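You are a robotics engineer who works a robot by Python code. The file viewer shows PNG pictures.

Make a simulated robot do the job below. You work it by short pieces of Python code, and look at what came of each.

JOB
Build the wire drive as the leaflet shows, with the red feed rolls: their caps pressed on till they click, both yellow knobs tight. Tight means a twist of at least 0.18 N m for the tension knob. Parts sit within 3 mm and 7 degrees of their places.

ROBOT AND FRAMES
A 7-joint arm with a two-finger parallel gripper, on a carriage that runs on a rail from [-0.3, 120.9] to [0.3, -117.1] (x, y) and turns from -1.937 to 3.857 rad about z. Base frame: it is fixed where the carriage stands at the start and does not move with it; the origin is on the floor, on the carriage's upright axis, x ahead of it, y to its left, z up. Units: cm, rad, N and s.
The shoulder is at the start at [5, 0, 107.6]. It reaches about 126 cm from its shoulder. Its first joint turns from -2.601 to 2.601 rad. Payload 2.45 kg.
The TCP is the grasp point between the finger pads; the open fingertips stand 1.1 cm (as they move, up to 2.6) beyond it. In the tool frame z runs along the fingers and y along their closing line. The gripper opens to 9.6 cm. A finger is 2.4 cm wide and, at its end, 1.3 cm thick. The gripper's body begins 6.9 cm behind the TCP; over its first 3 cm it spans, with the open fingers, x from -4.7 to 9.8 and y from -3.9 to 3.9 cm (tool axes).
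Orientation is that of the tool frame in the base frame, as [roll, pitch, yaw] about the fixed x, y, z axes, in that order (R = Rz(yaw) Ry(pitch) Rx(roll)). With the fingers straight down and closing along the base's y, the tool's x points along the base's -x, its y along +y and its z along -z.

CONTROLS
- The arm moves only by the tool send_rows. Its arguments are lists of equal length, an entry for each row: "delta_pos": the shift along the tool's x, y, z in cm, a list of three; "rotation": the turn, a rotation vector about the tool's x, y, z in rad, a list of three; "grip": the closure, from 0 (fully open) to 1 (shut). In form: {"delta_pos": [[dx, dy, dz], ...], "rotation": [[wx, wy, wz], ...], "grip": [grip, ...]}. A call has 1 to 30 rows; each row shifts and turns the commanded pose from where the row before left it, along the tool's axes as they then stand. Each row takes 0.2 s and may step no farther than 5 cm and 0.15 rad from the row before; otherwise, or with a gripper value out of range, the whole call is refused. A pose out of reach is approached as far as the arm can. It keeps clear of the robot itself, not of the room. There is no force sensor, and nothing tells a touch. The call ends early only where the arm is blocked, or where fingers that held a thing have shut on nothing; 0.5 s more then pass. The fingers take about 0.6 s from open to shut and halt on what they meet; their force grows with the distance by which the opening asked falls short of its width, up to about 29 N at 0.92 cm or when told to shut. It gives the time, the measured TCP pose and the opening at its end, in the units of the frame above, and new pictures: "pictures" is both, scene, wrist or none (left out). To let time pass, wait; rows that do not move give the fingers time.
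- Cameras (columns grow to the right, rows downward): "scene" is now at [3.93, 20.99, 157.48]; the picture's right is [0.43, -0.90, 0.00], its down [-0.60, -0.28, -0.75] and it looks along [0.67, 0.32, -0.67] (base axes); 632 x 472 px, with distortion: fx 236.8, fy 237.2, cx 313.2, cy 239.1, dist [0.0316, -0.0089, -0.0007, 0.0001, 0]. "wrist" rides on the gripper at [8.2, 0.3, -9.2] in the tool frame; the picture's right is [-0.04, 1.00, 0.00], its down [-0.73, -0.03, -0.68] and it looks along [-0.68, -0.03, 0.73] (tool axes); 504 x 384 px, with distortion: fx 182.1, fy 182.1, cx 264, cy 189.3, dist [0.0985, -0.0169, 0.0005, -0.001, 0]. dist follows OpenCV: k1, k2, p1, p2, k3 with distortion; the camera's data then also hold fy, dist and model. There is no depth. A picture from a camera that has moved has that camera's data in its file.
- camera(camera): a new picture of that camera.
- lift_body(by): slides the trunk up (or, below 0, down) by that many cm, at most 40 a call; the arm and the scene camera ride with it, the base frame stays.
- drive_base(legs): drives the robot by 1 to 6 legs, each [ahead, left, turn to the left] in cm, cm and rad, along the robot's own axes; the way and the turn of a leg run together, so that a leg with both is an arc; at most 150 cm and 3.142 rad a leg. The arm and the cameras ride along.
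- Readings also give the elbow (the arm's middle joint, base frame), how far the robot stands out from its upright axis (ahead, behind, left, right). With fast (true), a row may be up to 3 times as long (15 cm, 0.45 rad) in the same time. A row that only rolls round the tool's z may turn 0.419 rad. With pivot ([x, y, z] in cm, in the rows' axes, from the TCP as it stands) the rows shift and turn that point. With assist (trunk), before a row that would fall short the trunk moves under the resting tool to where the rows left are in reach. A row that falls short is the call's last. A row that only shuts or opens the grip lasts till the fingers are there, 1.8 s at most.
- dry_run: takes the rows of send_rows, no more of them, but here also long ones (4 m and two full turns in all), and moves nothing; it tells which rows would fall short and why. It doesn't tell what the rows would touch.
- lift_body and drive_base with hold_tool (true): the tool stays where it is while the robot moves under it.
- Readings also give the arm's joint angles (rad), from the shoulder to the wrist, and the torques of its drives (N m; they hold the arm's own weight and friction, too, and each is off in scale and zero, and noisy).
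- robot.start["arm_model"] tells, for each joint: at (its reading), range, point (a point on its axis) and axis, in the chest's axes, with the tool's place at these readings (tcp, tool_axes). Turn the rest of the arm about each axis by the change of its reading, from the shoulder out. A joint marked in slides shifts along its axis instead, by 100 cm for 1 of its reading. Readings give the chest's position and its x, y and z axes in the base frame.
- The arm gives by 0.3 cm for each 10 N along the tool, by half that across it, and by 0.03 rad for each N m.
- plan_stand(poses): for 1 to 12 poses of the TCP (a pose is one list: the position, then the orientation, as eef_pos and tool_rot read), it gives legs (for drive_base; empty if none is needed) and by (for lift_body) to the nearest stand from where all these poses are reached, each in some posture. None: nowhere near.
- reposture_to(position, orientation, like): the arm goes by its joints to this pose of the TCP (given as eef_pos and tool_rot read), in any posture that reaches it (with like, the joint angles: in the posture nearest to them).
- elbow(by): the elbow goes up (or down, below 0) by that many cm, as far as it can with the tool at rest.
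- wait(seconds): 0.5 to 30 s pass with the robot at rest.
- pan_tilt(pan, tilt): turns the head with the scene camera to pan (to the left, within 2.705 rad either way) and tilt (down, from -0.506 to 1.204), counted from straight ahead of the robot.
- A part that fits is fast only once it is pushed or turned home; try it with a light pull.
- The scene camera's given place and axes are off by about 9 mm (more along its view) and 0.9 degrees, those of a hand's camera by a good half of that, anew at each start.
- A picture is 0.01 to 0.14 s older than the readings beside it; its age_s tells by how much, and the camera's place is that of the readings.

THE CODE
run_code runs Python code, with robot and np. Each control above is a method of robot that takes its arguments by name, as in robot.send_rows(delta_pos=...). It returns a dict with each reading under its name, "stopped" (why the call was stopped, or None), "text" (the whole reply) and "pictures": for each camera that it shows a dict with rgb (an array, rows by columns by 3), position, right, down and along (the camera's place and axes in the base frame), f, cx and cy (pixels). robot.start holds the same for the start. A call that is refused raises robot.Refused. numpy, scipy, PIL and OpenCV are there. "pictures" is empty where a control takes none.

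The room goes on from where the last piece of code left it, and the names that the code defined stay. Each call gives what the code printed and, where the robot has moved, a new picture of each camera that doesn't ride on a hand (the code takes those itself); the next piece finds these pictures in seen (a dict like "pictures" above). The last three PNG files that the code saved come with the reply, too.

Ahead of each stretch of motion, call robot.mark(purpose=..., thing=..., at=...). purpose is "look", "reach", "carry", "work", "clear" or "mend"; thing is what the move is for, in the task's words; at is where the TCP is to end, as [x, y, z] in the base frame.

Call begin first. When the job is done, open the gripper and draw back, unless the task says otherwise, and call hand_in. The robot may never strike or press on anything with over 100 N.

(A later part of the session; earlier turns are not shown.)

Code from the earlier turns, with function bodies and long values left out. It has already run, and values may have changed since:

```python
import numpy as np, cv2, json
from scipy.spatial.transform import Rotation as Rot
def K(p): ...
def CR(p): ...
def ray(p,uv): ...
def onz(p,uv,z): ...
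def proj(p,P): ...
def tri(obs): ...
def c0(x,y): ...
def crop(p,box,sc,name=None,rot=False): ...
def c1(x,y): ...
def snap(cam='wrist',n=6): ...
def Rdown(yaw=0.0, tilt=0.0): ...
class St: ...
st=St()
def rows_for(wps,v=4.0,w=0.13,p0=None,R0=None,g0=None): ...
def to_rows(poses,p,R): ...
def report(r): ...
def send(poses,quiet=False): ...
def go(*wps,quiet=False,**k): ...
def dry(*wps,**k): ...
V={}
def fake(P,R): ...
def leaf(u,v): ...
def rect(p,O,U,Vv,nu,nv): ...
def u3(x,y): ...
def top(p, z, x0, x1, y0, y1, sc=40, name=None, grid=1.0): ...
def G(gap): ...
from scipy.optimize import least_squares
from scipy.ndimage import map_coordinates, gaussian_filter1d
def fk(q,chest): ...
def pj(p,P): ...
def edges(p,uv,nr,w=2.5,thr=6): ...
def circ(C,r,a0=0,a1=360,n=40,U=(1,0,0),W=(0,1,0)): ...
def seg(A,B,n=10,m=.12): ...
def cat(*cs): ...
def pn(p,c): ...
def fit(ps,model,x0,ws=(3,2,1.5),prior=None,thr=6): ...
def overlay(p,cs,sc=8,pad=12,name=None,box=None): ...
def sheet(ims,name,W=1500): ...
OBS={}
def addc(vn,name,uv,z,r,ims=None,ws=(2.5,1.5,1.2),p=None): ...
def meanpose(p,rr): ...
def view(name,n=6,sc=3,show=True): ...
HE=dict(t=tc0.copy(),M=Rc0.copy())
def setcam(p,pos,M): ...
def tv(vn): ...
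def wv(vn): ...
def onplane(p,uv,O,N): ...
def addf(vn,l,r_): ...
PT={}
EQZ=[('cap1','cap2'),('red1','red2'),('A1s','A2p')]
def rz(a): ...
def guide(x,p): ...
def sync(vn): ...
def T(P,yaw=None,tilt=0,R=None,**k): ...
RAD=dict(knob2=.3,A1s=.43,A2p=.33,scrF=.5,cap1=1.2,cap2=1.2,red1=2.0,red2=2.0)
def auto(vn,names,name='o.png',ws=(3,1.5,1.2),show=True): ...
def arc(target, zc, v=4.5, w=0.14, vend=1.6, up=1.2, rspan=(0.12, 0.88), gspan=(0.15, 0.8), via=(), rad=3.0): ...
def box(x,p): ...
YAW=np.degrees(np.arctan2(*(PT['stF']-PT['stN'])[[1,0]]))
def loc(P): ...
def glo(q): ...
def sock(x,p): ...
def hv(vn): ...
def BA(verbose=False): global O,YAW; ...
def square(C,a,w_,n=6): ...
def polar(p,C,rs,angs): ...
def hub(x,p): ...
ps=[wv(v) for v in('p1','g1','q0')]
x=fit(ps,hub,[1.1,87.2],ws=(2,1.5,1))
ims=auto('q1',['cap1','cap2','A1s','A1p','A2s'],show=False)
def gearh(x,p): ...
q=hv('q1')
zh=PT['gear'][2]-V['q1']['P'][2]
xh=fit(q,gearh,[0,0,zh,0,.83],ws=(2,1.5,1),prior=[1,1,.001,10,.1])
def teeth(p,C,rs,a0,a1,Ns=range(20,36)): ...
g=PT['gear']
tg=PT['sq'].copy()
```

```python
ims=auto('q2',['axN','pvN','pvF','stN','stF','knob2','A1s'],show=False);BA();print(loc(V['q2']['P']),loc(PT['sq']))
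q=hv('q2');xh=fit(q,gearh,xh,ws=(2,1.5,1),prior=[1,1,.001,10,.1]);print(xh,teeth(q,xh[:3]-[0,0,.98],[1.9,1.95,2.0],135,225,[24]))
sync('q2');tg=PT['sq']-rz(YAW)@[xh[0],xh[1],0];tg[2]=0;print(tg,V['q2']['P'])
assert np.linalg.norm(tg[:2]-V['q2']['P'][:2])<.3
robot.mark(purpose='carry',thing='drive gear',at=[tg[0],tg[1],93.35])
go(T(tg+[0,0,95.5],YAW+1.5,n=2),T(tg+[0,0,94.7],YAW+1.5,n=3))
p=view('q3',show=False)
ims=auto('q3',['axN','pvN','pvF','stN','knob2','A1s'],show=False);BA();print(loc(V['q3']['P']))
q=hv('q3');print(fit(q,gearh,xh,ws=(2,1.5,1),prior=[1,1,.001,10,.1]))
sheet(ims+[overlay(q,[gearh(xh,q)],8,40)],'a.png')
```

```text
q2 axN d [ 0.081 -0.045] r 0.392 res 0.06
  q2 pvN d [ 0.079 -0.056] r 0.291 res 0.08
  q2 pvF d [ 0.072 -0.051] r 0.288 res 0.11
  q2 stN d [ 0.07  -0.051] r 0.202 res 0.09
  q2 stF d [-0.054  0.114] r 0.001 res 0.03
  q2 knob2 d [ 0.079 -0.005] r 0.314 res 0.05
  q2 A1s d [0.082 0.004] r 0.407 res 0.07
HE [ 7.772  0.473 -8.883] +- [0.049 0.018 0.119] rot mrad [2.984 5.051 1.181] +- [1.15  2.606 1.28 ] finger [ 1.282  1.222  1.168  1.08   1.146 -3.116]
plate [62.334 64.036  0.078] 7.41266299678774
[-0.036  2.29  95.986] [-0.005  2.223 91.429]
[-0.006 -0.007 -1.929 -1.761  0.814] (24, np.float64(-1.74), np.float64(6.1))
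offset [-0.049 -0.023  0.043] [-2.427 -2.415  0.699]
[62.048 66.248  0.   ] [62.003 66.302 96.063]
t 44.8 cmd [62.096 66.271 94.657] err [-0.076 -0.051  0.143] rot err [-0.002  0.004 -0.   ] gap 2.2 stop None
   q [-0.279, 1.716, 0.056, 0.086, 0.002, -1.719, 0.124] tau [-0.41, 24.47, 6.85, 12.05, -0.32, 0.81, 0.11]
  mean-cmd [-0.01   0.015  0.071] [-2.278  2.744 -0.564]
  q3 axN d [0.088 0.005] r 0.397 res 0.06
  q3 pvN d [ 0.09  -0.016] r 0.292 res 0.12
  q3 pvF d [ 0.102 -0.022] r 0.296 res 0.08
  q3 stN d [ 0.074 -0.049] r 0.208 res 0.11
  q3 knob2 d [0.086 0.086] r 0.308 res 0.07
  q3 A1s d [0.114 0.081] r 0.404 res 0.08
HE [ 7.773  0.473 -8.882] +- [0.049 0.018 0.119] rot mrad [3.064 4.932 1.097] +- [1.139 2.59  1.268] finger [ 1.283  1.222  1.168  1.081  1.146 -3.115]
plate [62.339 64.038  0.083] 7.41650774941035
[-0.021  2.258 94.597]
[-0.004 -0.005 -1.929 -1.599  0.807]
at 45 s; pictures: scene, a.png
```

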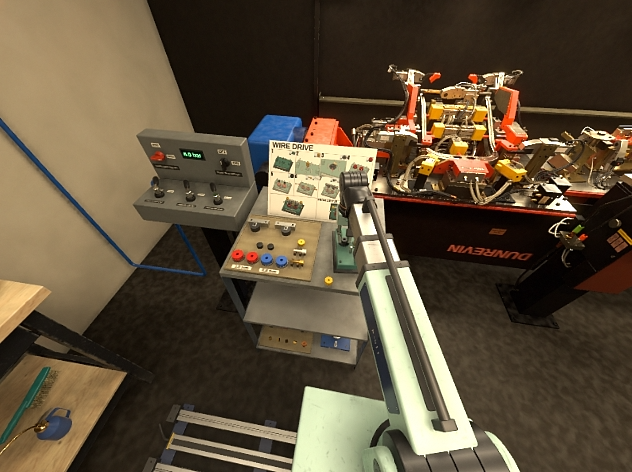

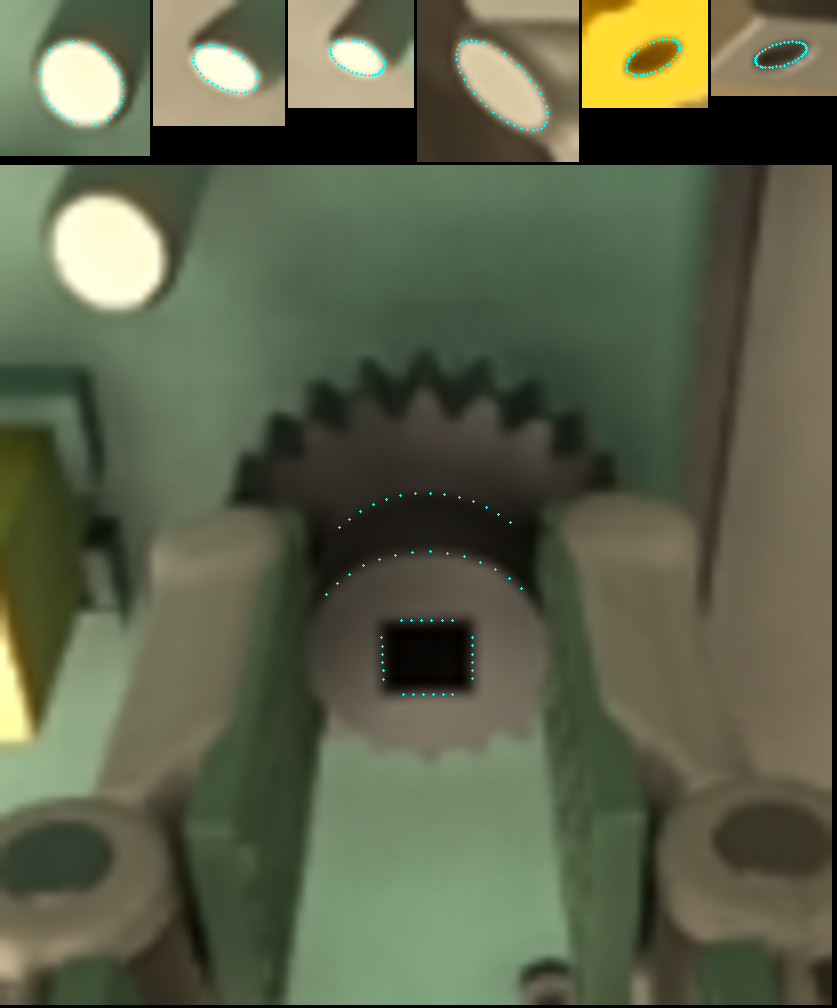

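```python
del OBS['q2','stF']
def fit(ps,model,x0,ws=(3,2,1.5),prior=None,thr=6):
    if isinstance(ps,dict): ps=[ps]
    x=np.array(x0,float);xi=x.copy();pr=np.array(prior,float) if prior is not None else 1e3
    for w in ws:
        D=[]
        for p in ps:
            uv,nr=pn(p,model(x,p));e,ok=edges(p,uv,nr,w,thr);D.append((p,e,nr,ok))
        raw=lambda x:np.concatenate([((pj(p,model(x,p)[0])-e)*nr).sum(1)[ok] for p,e,nr,ok in D])
        wt=1.
        for c in(1.,.5,.3,.3):
            x=least_squares(lambda x:np.r_[raw(x)*wt,(x-xi)/pr*.3],x).x;wt=1/np.sqrt(1+(raw(x)/c)**2)
    fit.res=np.median(abs(raw(x)));fit.n=len(raw(x));return x
robot.mark(purpose='work',thing='drive gear',at=[62.0,66.25,93.35])
go(dict(p=st.p+[-.06,0,-.3]),dict(p=st.p+[-.06,0,-1.65],n=4))
p=view('q4',show=False)
ims=auto('q4',['axN','pvN','pvF','stN','knob2','A1s'],show=False);BA();print(loc(V['q4']['P']),loc(V['q3']['P']),loc(PT['sq']))
q=hv('q4');x=fit(q,gearh,xh,ws=(2,1.5,1),prior=[.001,1,1,10,.1]);print(x)
sheet(ims+[np.array(crop(p,(210,100,320,200),9))],'a.png')
```

```text
t 46.1 cmd [62.036 66.271 93.007] err [-0.066 -0.001  0.433] rot err [-0.    -0.001 -0.001] gap 2.2 stop None
   q [-0.279, 1.695, 0.054, 0.086, 0.002, -1.695, 0.126] tau [-0.58, 17.74, 4.01, 6.53, -0.16, 0.37, 0.05]
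  mean-cmd [ 0.031 -0.014  0.454] [-1.223 -0.826 -1.614]
  q4 axN d [ 0.069 -0.02 ] r 0.399 res 0.05
  q4 pvN d [ 0.056 -0.027] r 0.293 res 0.10
  q4 pvF d [ 0.058 -0.032] r 0.298 res 0.08
stN out
  q4 knob2 d [0.064 0.005] r 0.311 res 0.05
  q4 A1s d [ 0.076 -0.015] r 0.420 res 0.10
HE [ 7.754  0.473 -8.901] +- [0.048 0.018 0.119] rot mrad [2.935 7.218 1.238] +- [1.13  2.601 1.259] finger [ 1.274  1.223  1.167  1.082  1.142 -3.12 ]
plate [62.33  64.036  0.103] 7.349710806214212
[-0.027  2.256 93.345] [-0.009  2.253 94.582] [-0.009  2.219 91.426]
[-0.006 -0.032 -1.918 -1.551  0.56 ]
at 46 s; pictures: scene, a.png
```

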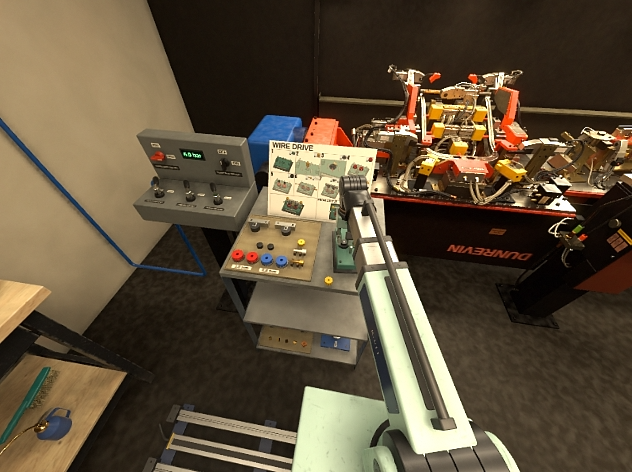

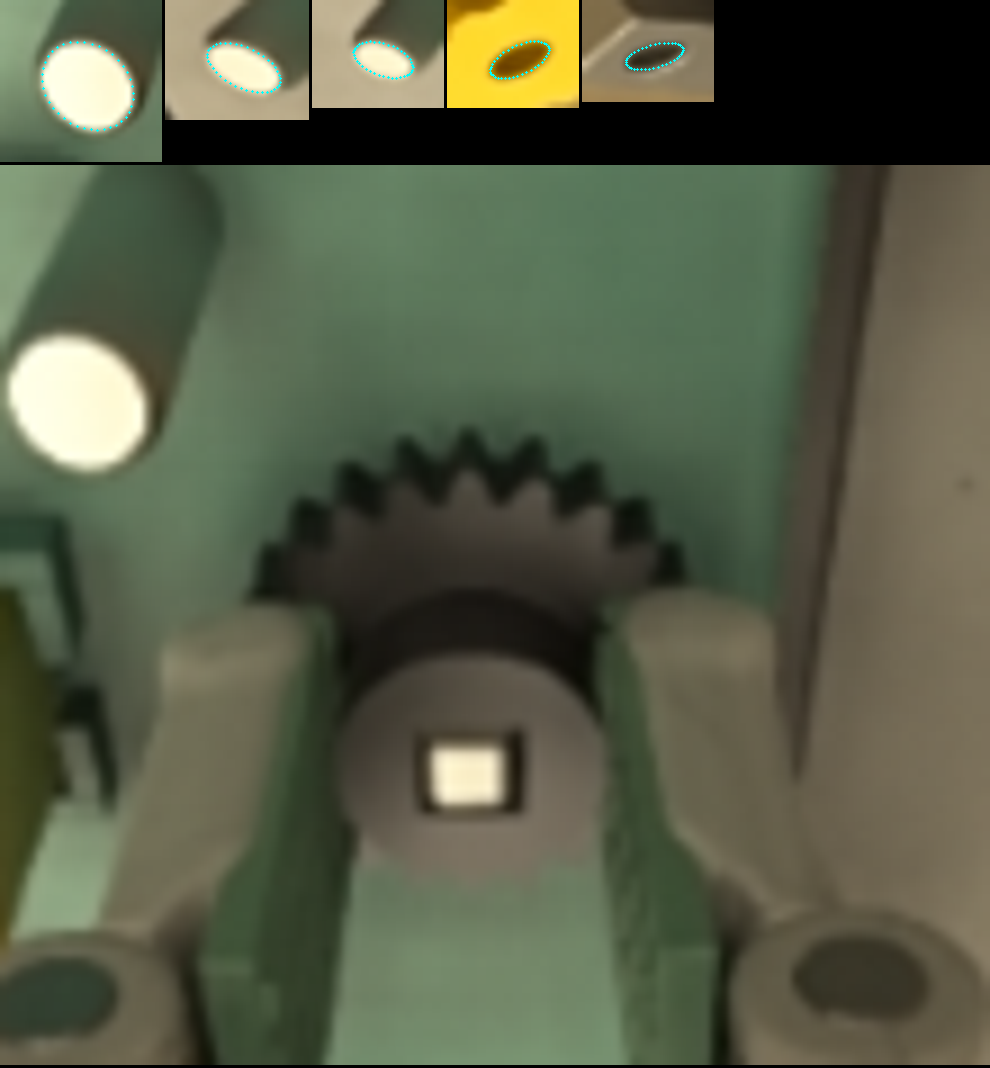

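```python
robot.mark(purpose='clear',thing='drive gear',at=[62.0,66.25,97])
go(dict(p=st.p+[0,0,.4]),dict(g=G(3.3)),quiet=True)
sync('q0');st.dp=np.array([.08,.08,.05]);g=PT['red1'].copy();print(g)
robot.mark(purpose='reach',thing='first red feed roll',at=[g[0],g[1],90.45])
send(arc(T([g[0],g[1],93.8],52,g=G(5.4)),98.5,v=4.5))
p=view('r0')
```

```text
offset [0.113 0.088 0.064] [ 1.382  2.531 -2.803]
[52.136 98.09  88.831]
t 49.7 cmd [52.056 98.01  93.75 ] err [ 0.044  0.26  -0.24 ] rot err [-0.002 -0.     0.003] gap 5.25 stop None
   q [-0.801, 1.682, 0.096, 0.124, -0.005, -1.682, -0.113] tau [-0.11, 27.75, 3.3, 6.04, -0.06, -0.13, 0.03]
  mean-cmd [ 0.07   0.221 -0.162] [-3.625 -0.584  2.771]
at 50 s; pictures: scene, r0.png
```

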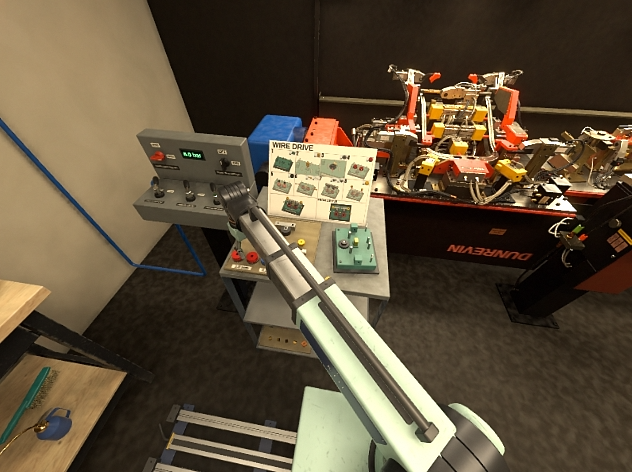

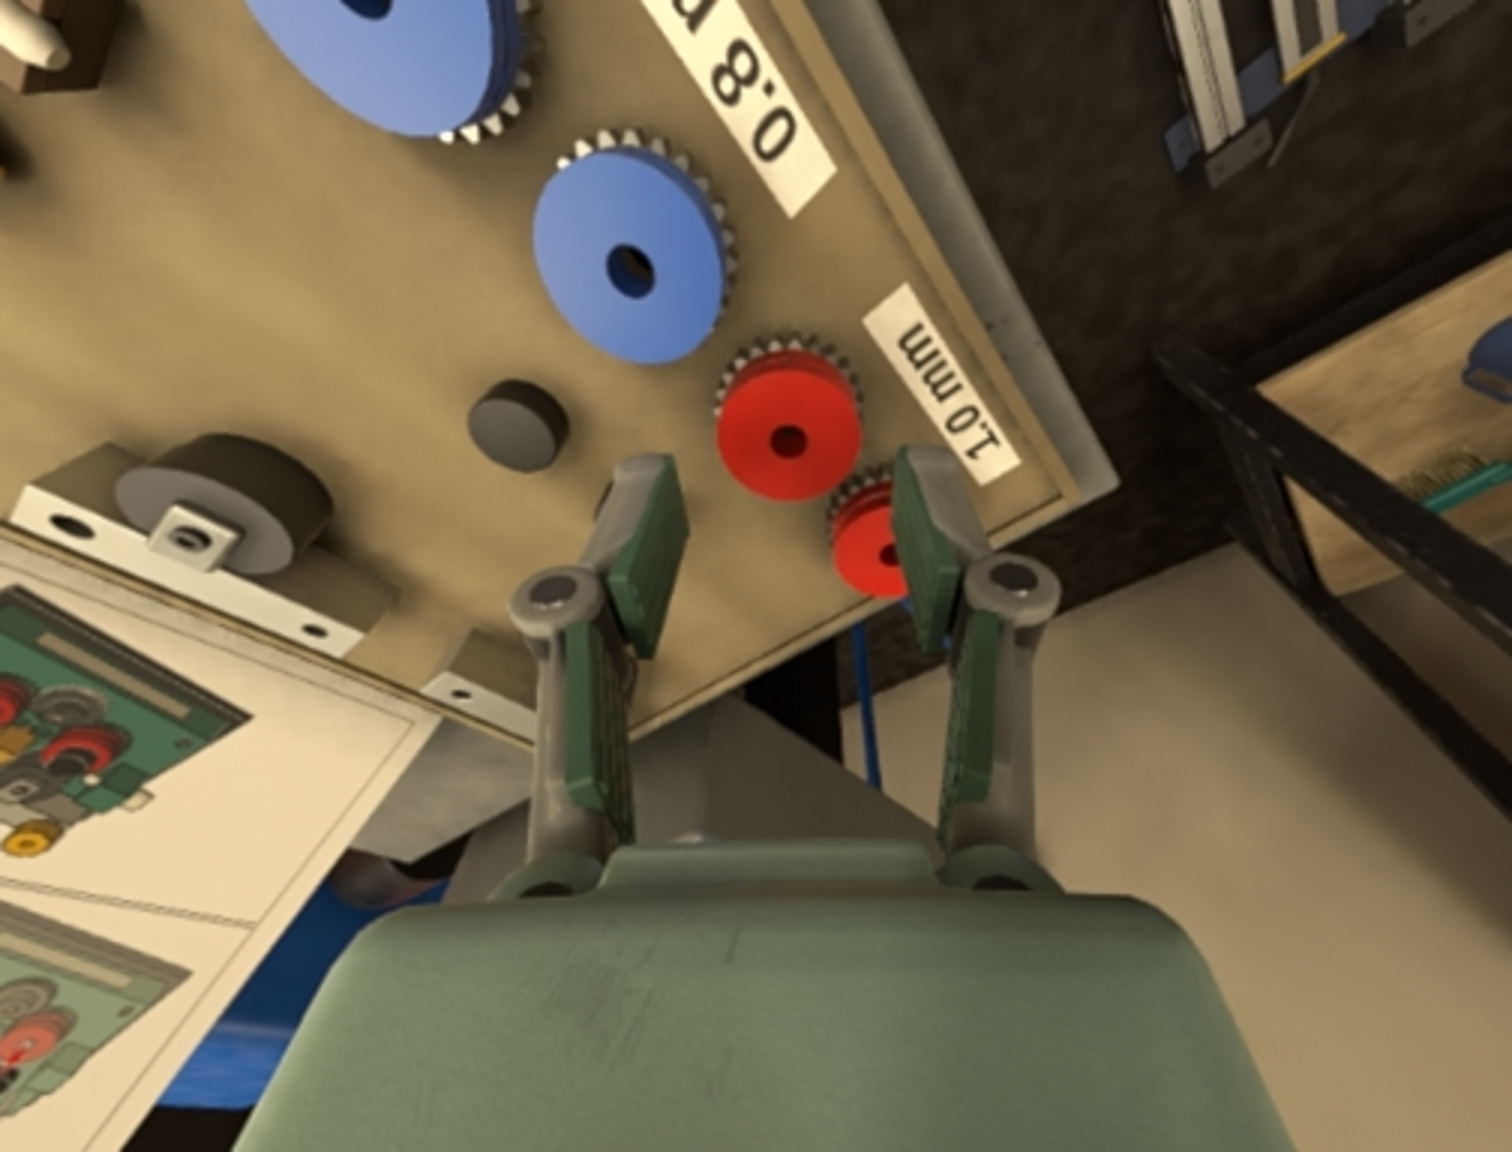

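```python
ims=auto('r0',['red1','cap1','A1s','A1p','A2p'],show=False)
RAD['blue2']=2.0
addc('r0','blue2',u3(631,271),88.83,2,ims,p=wv('r0'));addc('p0','blue2',u3(829,147),88.83,2,ims,p=wv('p0'));EQZ[1]=('red1','red2','blue2')
BA();g=PT['red1'].copy();print(g,V['r0']['P']);sync('r0')
assert np.linalg.norm(g[:2]-V['r0']['P'][:2])<.4
robot.mark(purpose='reach',thing='first red feed roll',at=[g[0],g[1],90.45])
go(T([g[0],g[1],90.45],52,v=1.2))
go(dict(g=1.0))
p=view('r1',show=False)
ims+=auto('r1',['cap1','blue2','A1p','A2p'],show=False);BA();print(V['r1']['P'])
def rollh(x,p): return cat(circ(x[:3],x[3],0,360,24),circ(x[:3],x[4],135,225,14),circ(x[:3],x[4],-45,45,14))
q=hv('r1');zh=PT['red1'][2]-V['r1']['P'][2];xh=fit(q,rollh,[0,0,zh,.5,2],ws=(2,1.5,1),prior=[1,1,.001,.1,.1]);print(xh,fit.res)
print(teeth(q,xh[:3]-[0,0,1.4],[2.15,2.2],135,225))
sheet(ims+[overlay(q,[rollh(xh,q),circ(xh[:3]-[0,0,1.4],2.2,135,225,7)],8,30)],'a.png')
```

```text
r0 red1 d [-0.048  0.085] r 1.992 res 0.13
  r0 cap1 d [-0.021  0.079] r 1.182 res 0.18
  r0 A1s d [-0.     0.104] r 0.431 res 0.07
  r0 A1p d [0.016 0.105] r 0.332 res 0.07
  r0 A2p d [0.001 0.082] r 0.322 res 0.12
r0 blue2 [52.124 92.795  1.997] res 0.06 n 40
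p0 blue2 [52.16  92.708  2.004] res 0.11 n 40
HE [ 7.77   0.473 -8.918] +- [0.046 0.017 0.117] rot mrad [2.805 7.447 1.231] +- [1.072 2.315 1.235] finger [ 1.289  1.225  1.171  1.083  1.147 -3.126]
plate [62.309 64.036  0.12 ] 7.356662625789235
[52.11  98.118 88.803] [52.142 98.176 93.586]
offset [ 0.086  0.165 -0.164] [-4.005 -0.167  1.906]
t 50.8 cmd [52.024 97.953 90.614] err [ 0.196  0.027 -0.094] rot err [ 0.002 -0.003 -0.001] gap 5.25 stop None
   q [-0.794, 1.639, 0.094, 0.12, 0.002, -1.634, -0.11] tau [-0.68, 27.47, 2.98, 4.03, -0.17, -0.08, 0.08]
t 52.0 cmd [52.024 97.953 90.614] err [ 0.176  0.047 -0.134] rot err [ 0.002 -0.004 -0.001] gap 3.98 stop None
   q [-0.794, 1.639, 0.094, 0.12, 0.002, -1.632, -0.11] tau [-0.36, 28.14, 2.47, 4.32, -0.31, -0.13, 0.08]
  mean-cmd [ 0.147  0.026 -0.029] [ 0.704 -2.882 -1.961]
  r1 cap1 d [0.048 0.065] r 1.183 res 0.11
  r1 blue2 d [0.032 0.067] r 2.009 res 0.08
  r1 A1p d [0.163 0.076] r 0.338 res 0.12
  r1 A2p d [0.151 0.103] r 0.326 res 0.17
HE [ 7.78   0.47  -8.927] +- [0.045 0.017 0.116] rot mrad [2.486 7.373 1.205] +- [1.032 2.268 1.223] finger [ 1.296  1.226  1.173  1.083  1.15  -3.129]
plate [62.302 64.037  0.125] 7.356763071907048
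[52.166 97.931 90.55 ]
[ 0.112 -0.013 -1.726  0.52   1.988] 0.09090443739569216
(24, np.float64(-6.0), np.float64(9.1))
at 52 s; pictures: scene, a.png
```

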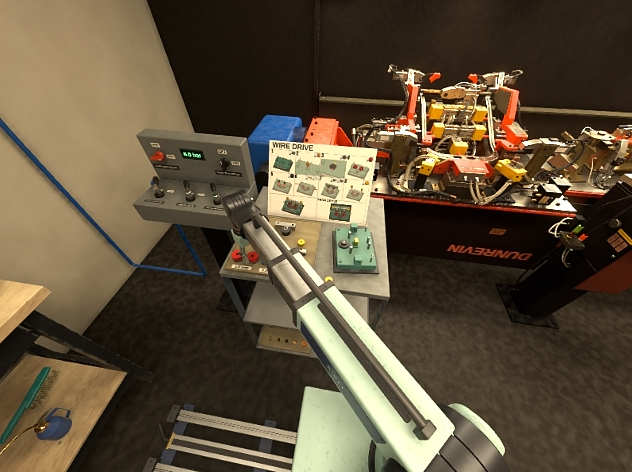

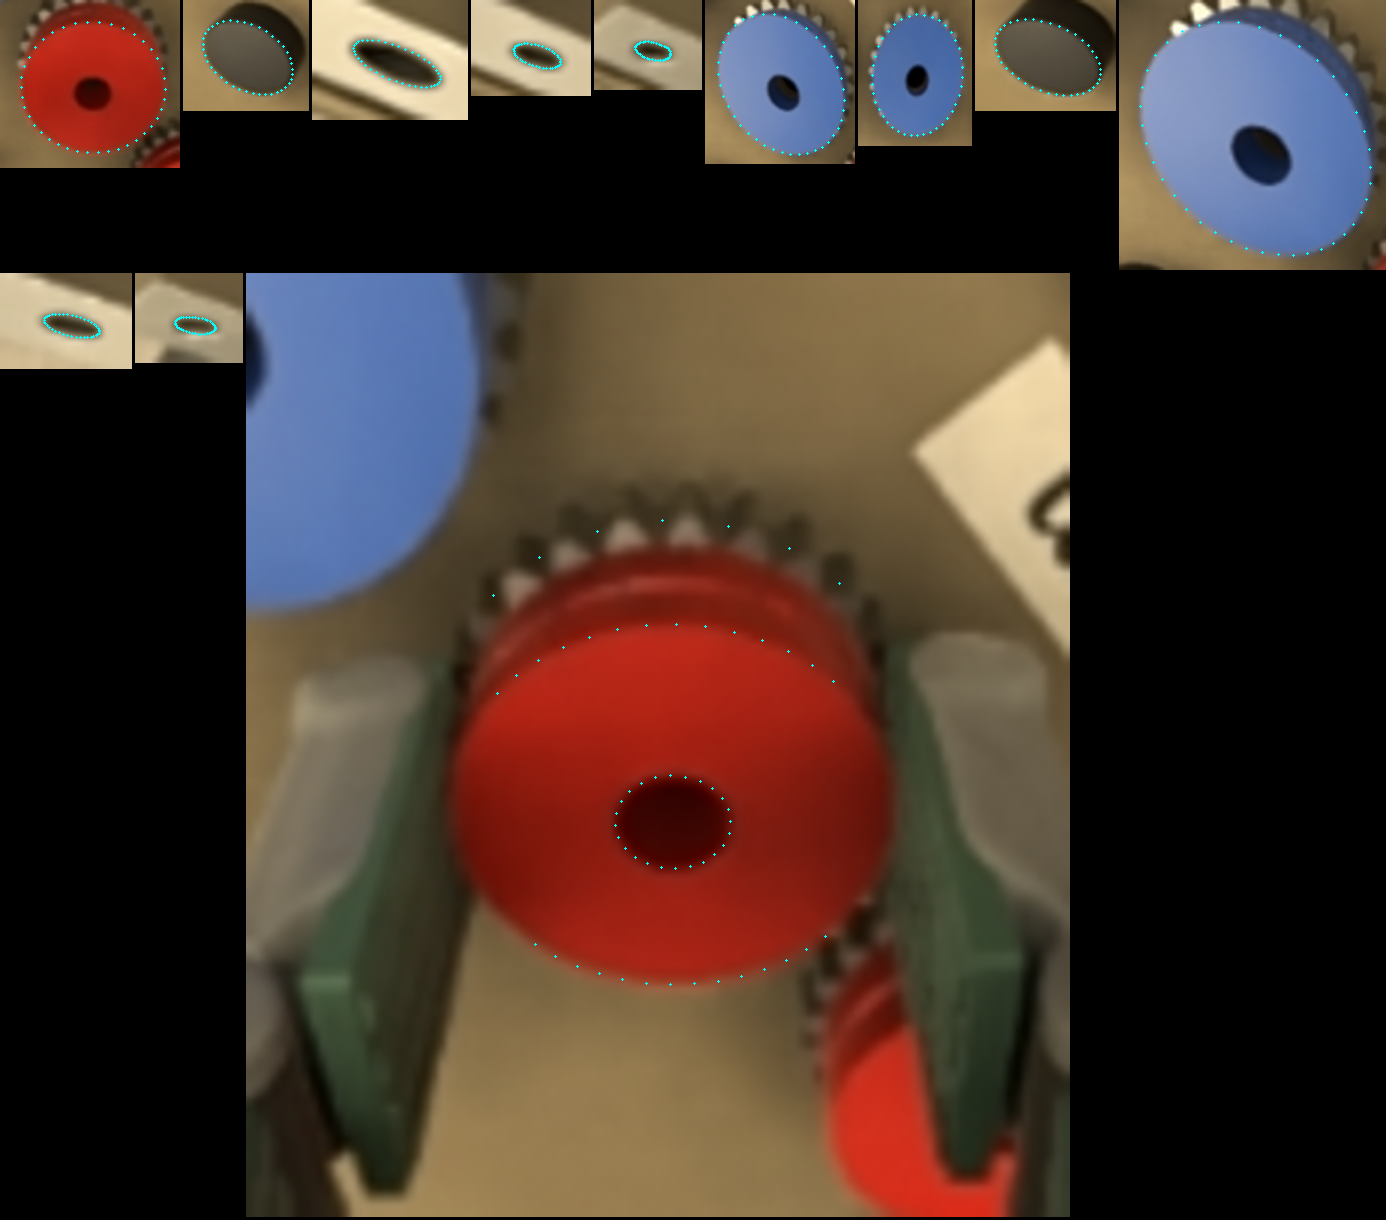

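```python
yw=YAW-4.3;tg=PT['axF']-rz(yw)@[xh[0],xh[1],0];sync('q2')
robot.mark(purpose='carry',thing='first red feed roll',at=[tg[0],tg[1],93.6])
send(arc(T([tg[0],tg[1],97.3],yw),99.5,v=3,vend=1.0,rad=2.5))
p=view('r2')
```

```text
offset [-0.03  -0.026  0.051] [-2.038 -0.038  0.673]
t 55.9 cmd [65.809 64.533 97.249] err [-0.089  0.157 -0.179] rot err [-0.003 -0.003 -0.   ] gap 3.98 stop None
   q [-0.237, 1.747, 0.075, 0.099, -0.002, -1.744, 0.183] tau [-0.55, 27.37, 5.9, 9.23, -0.16, -0.13, 0.1]
  mean-cmd [-0.028  0.047 -0.141] [-3.964 -1.832 -0.143]
at 56 s; pictures: scene, r2.png
```

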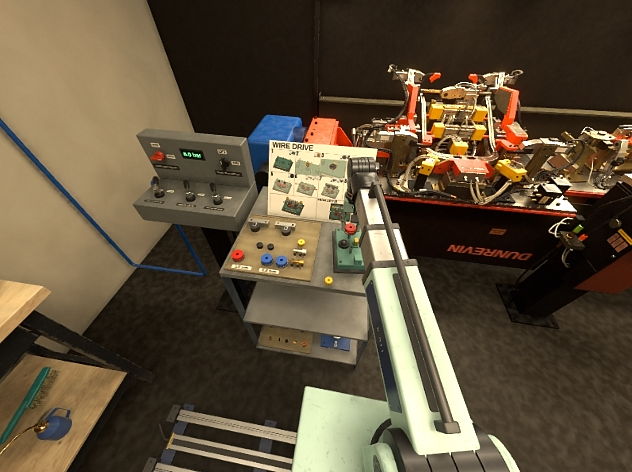

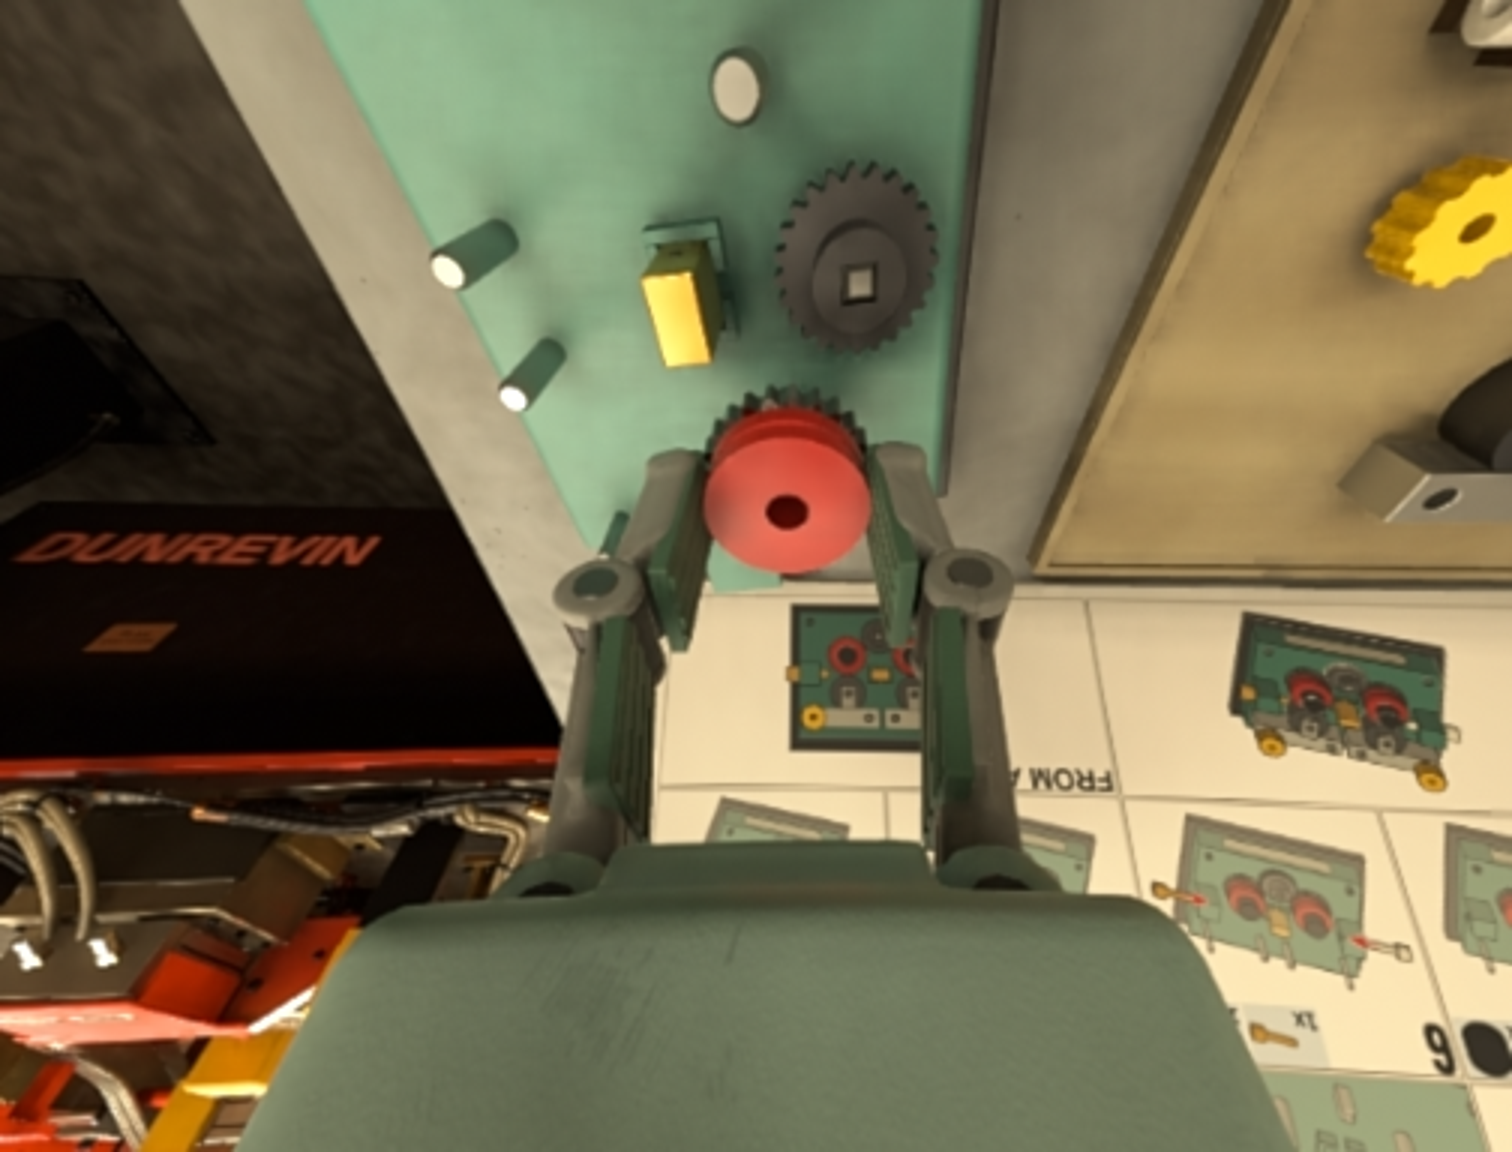

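```python
def locate(vn,names,**k):
    ims=auto(vn,names,show=False,**k);p=V[vn];ns=[n for n in names if (vn,n) in OBS];X=np.array([PT[n] for n in ns]);ob=np.array([OBS[vn,n] for n in ns])
    def f(d):
        R=Rot.from_rotvec(d[3:])*p['R0'];q=setcam(p,p['P0']+d[:3]+R.apply(HE['t']),R.as_matrix()@HE['M']);return np.r_[(pj(q,X)-ob).ravel()/.12,d[:3]/.1,d[3:]/.0025]
    so=least_squares(f,np.zeros(6),loss='soft_l1',f_scale=1.5,x_scale='jac');d=so.x;p['P']=p['P0']+d[:3];p['R']=Rot.from_rotvec(d[3:])*p['R0']
    print(vn,'P',p['P'],'loc',loc(p['P']),'d',d[:3],d[3:]*1e3,'res px',np.linalg.norm(so.fun[:-6].reshape(-1,2),axis=1)*.12);return ims
ims=locate('r2',['axN','pvN','pvF','sq','knob2','A1s'])
q=hv('r2');xh=fit(q,rollh,xh,ws=(2,1.5,1),prior=[1,1,.001,.1,.1]);print(xh,'gear teeth',teeth(wv('r2'),PT['sq']-[0,0,1.0],[1.9,1.95,2.0],100,260,[24]))
sync('r2');tg=PT['axF']-rz(yw)@[xh[0],xh[1],0];tg[2]=0;print(tg)
assert np.linalg.norm(tg[:2]-V['r2']['P'][:2])<.3
robot.mark(purpose='carry',thing='first red feed roll',at=[tg[0],tg[1],93.6])
go(T(tg+[0,0,96.9],yw,n=2),T(tg+[0,0,96.1],yw,n=3))
p=view('r3',show=False);ims+=locate('r3',['axN','pvN','pvF','sq','A1s'])
sheet(ims+[overlay(hv('r3'),[rollh(xh,q)],6,30)],'a.png')
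```

```text
r2 axN d [-0.031  0.039] r 0.392 res 0.07
  r2 pvN d [-0.025  0.025] r 0.296 res 0.07
  r2 pvF d [-0.015  0.019] r 0.308 res 0.10
  r2 sq d [-0.013  0.028] r 0.306 res 0.44
  r2 knob2 d [-0.01   0.063] r 0.322 res 0.06
  r2 A1s d [0.024 0.067] r 0.424 res 0.12
r2 P [65.808 64.547 97.082] loc [ 3.543  0.057 96.956] d [ 0.027 -0.033 -0.027] [-0.015 -0.054  0.895] res px [0.135 0.071 0.069 0.182 0.085 0.124]
[ 0.115 -0.011 -1.726  0.512  1.993] gear teeth (24, np.float64(7.2), np.float64(3.9))
offset [-0.001  0.015 -0.168] [-3.979 -1.887  0.751]
[65.776 64.505  0.   ]
t 57.3 cmd [65.776 64.49  96.268] err [-0.016  0.02  -0.138] rot err [ 0.004 -0.    -0.   ] gap 3.98 stop None
   q [-0.234, 1.733, 0.075, 0.099, 0.007, -1.731, 0.182] tau [0.03, 26.79, 6.23, 10.03, -0.07, 0.05, 0.05]
  mean-cmd [ 0.037 -0.001 -0.048] [ 2.99  -0.233 -0.045]
  r3 axN d [0.025 0.005] r 0.389 res 0.06
  r3 pvN d [0.029 0.002] r 0.293 res 0.12
  r3 pvF d [ 0.025 -0.   ] r 0.302 res 0.12
  r3 sq d [ 0.032 -0.001] r 0.307 res 0.41
  r3 A1s d [0.051 0.027] r 0.424 res 0.10
r3 P [65.788 64.489 96.215] loc [ 3.516  0.002 96.089] d [-0.025  0.    -0.005] [-0.371  0.806  0.274] res px [0.062 0.061 0.032 0.071 0.009]
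at 57 s; pictures: scene, a.png
```

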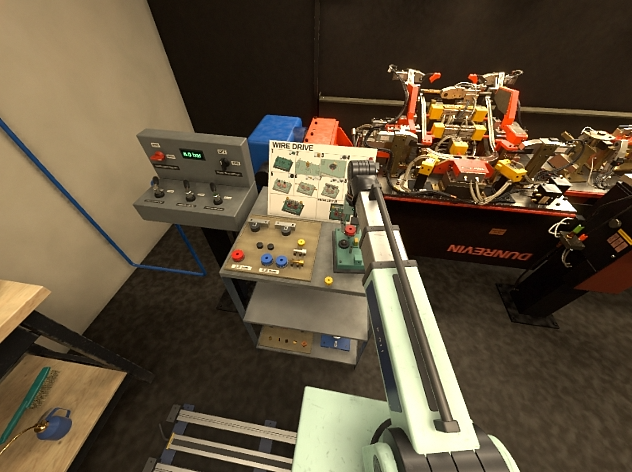

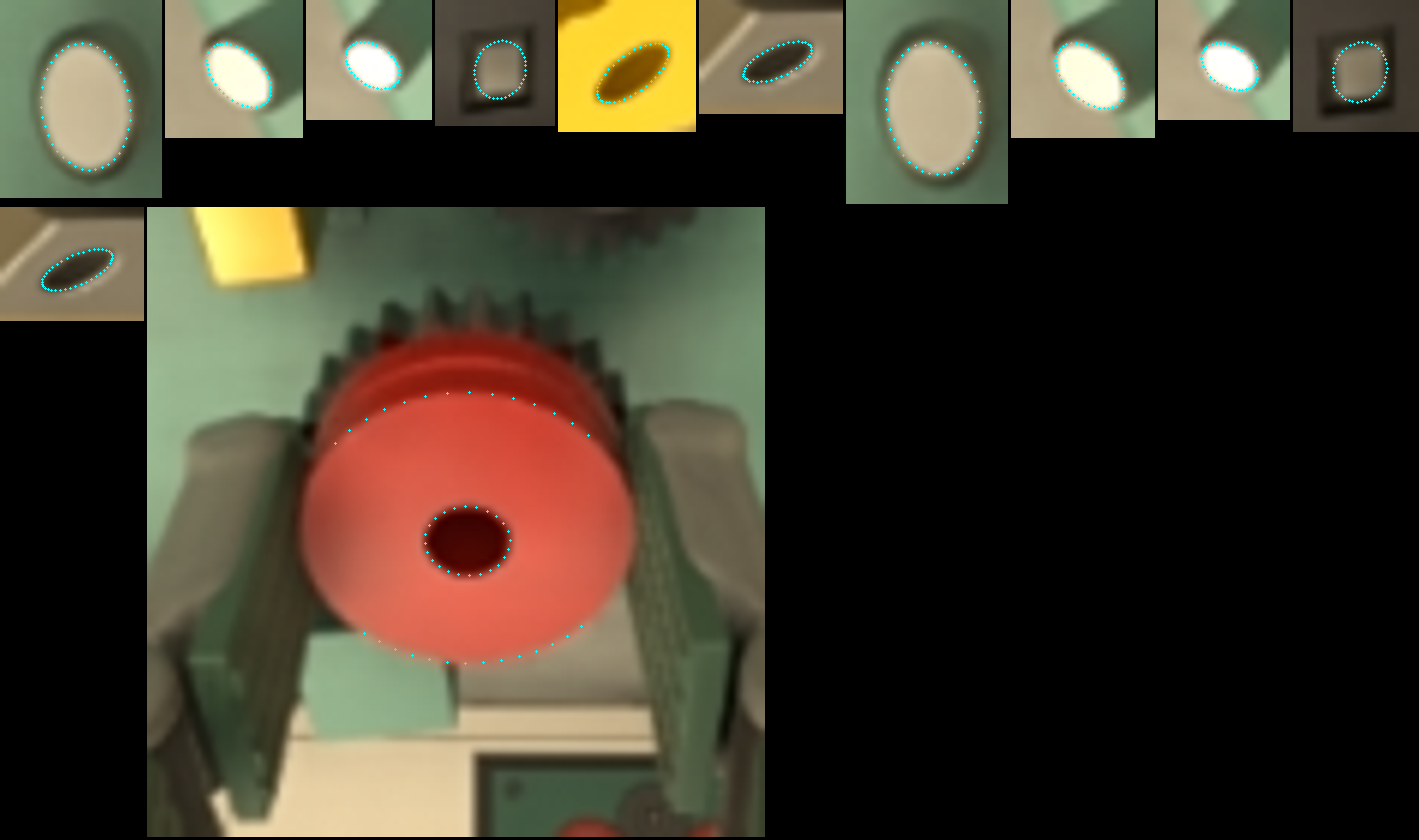

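```python
sync('r3');t0=st.r['joint torques'][1]
robot.mark(purpose='work',thing='first red feed roll',at=[tg[0],tg[1],93.6])
go(dict(p=st.p+[-.02,0,-2.2],n=4))
if t0-st.r['joint torques'][1]<4:
    go(dict(p=st.p+[0,0,-.75],n=2))
p=view('r4',show=False);ims=locate('r4',['axN','pvN','pvF','sq','A1s'])
sheet(ims+[overlay(hv('r4'),[rollh(xh,q)],8,30)],'a.png')
```

```text
offset [ 0.012 -0.001 -0.053] [2.619 0.573 0.228]
t 58.6 cmd [65.756 64.49  94.068] err [-0.096  0.11   0.042] rot err [ 0.001 -0.002 -0.   ] gap 3.98 stop None
   q [-0.236, 1.7, 0.073, 0.098, 0.005, -1.698, 0.182] tau [-0.49, 26.7, 6.52, 10.88, 0.36, 0.55, 0.01]
t 59.2 cmd [65.756 64.49  93.318] err [-0.086  0.06   0.292] rot err [-0.003 -0.002 -0.   ] gap 3.98 stop None
   q [-0.237, 1.691, 0.073, 0.098, 0.002, -1.691, 0.183] tau [-1.72, 22.61, 5.76, 9.95, 0.58, 0.77, 0.1]
  mean-cmd [0.018 0.039 0.365] [-2.863 -0.421  0.039]
  r4 axN d [ 0.019 -0.017] r 0.390 res 0.06
  r4 pvN d [ 0.041 -0.06 ] r 0.292 res 0.05
  r4 pvF d [ 0.054 -0.063] r 0.296 res 0.08
  r4 sq d [ 0.043 -0.009] r 0.302 res 0.46
A1s out
r4 P [65.758 64.544 93.62 ] loc [ 3.493  0.06  93.495] d [-0.016  0.016 -0.062] [0.443 0.843 0.47 ] res px [0.071 0.082 0.064 0.073]
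at 59 s; pictures: scene, a.png
```

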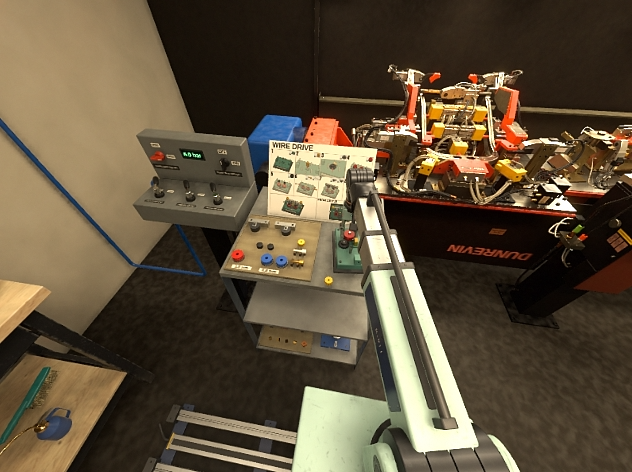

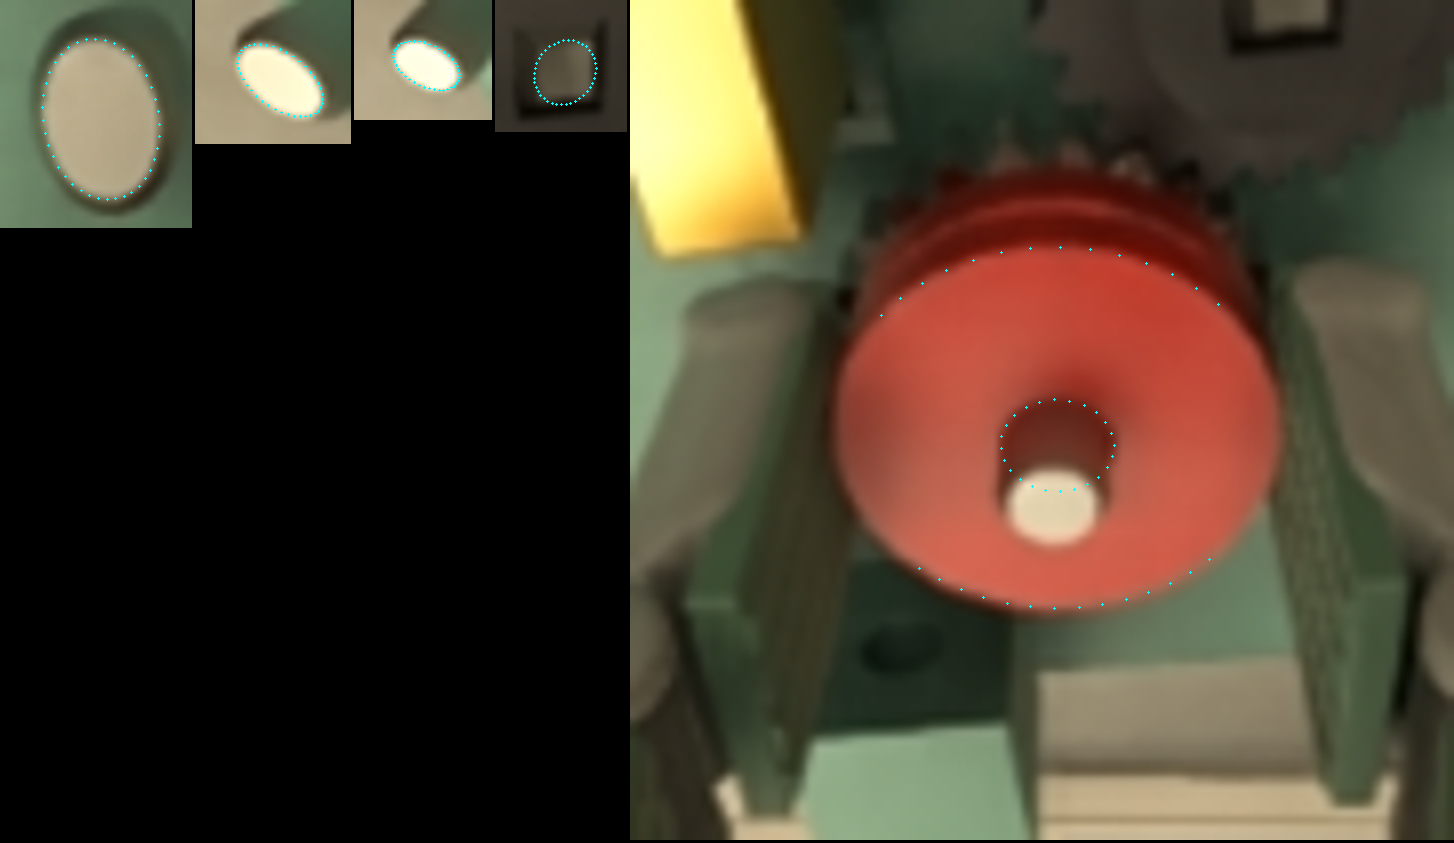

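```python
robot.mark(purpose='clear',thing='first red feed roll',at=[65.76,64.5,97.5])
go(dict(p=st.p+[0,0,.3]),dict(g=G(5.3)),quiet=True)
sync('r1');st.dp=np.array([.12,.1,0]);g=PT['red2'].copy();print(g)
robot.mark(purpose='reach',thing='second red feed roll',at=[g[0],g[1],90.5])
send(arc(T([g[0],g[1],93.6],8),98.5,v=4.5))
p=view('s0');ims=locate('s0',['red2','cap1','cap2','blue2','A1s','A1p']);sheet(ims,'a.png')
```

```text
offset [ 0.142 -0.021 -0.064] [ 0.735 -1.863 -2.14 ]
[ 52.082 103.513  88.83 ]
t 63.4 cmd [ 51.962 103.413  93.6  ] err [ 0.058 -0.013 -0.28 ] rot err [0.003 0.001 0.001] gap 5.29 stop None
   q [-0.848, 1.676, 0.119, 0.14, 0.003, -1.676, 0.705] tau [-0.34, 29.56, 3.71, 5.76, -0.03, -0.12, -0.03]
  mean-cmd [ 0.123  0.034 -0.108] [2.152 1.872 0.68 ]
  s0 red2 d [ 0.069 -0.005] r 2.004 res 0.06
  s0 cap1 d [ 0.051 -0.028] r 1.180 res 0.18
  s0 cap2 d [ 0.067 -0.107] r 1.195 res 0.77
  s0 blue2 d [ 0.053 -0.004] r 2.001 res 0.09
  s0 A1s d [ 0.082 -0.046] r 0.427 res 0.10
  s0 A1p d [ 0.043 -0.222] r 0.305 res 0.24
s0 P [ 52.005 103.459  93.512] loc [-5.164 40.416 93.387] d [-0.08   0.012  0.02 ] [0.72  0.74  2.414] res px [0.137 0.02  0.752 0.06  0.248 1.267]
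at 63 s; pictures: scene, s0.png, a.png
```

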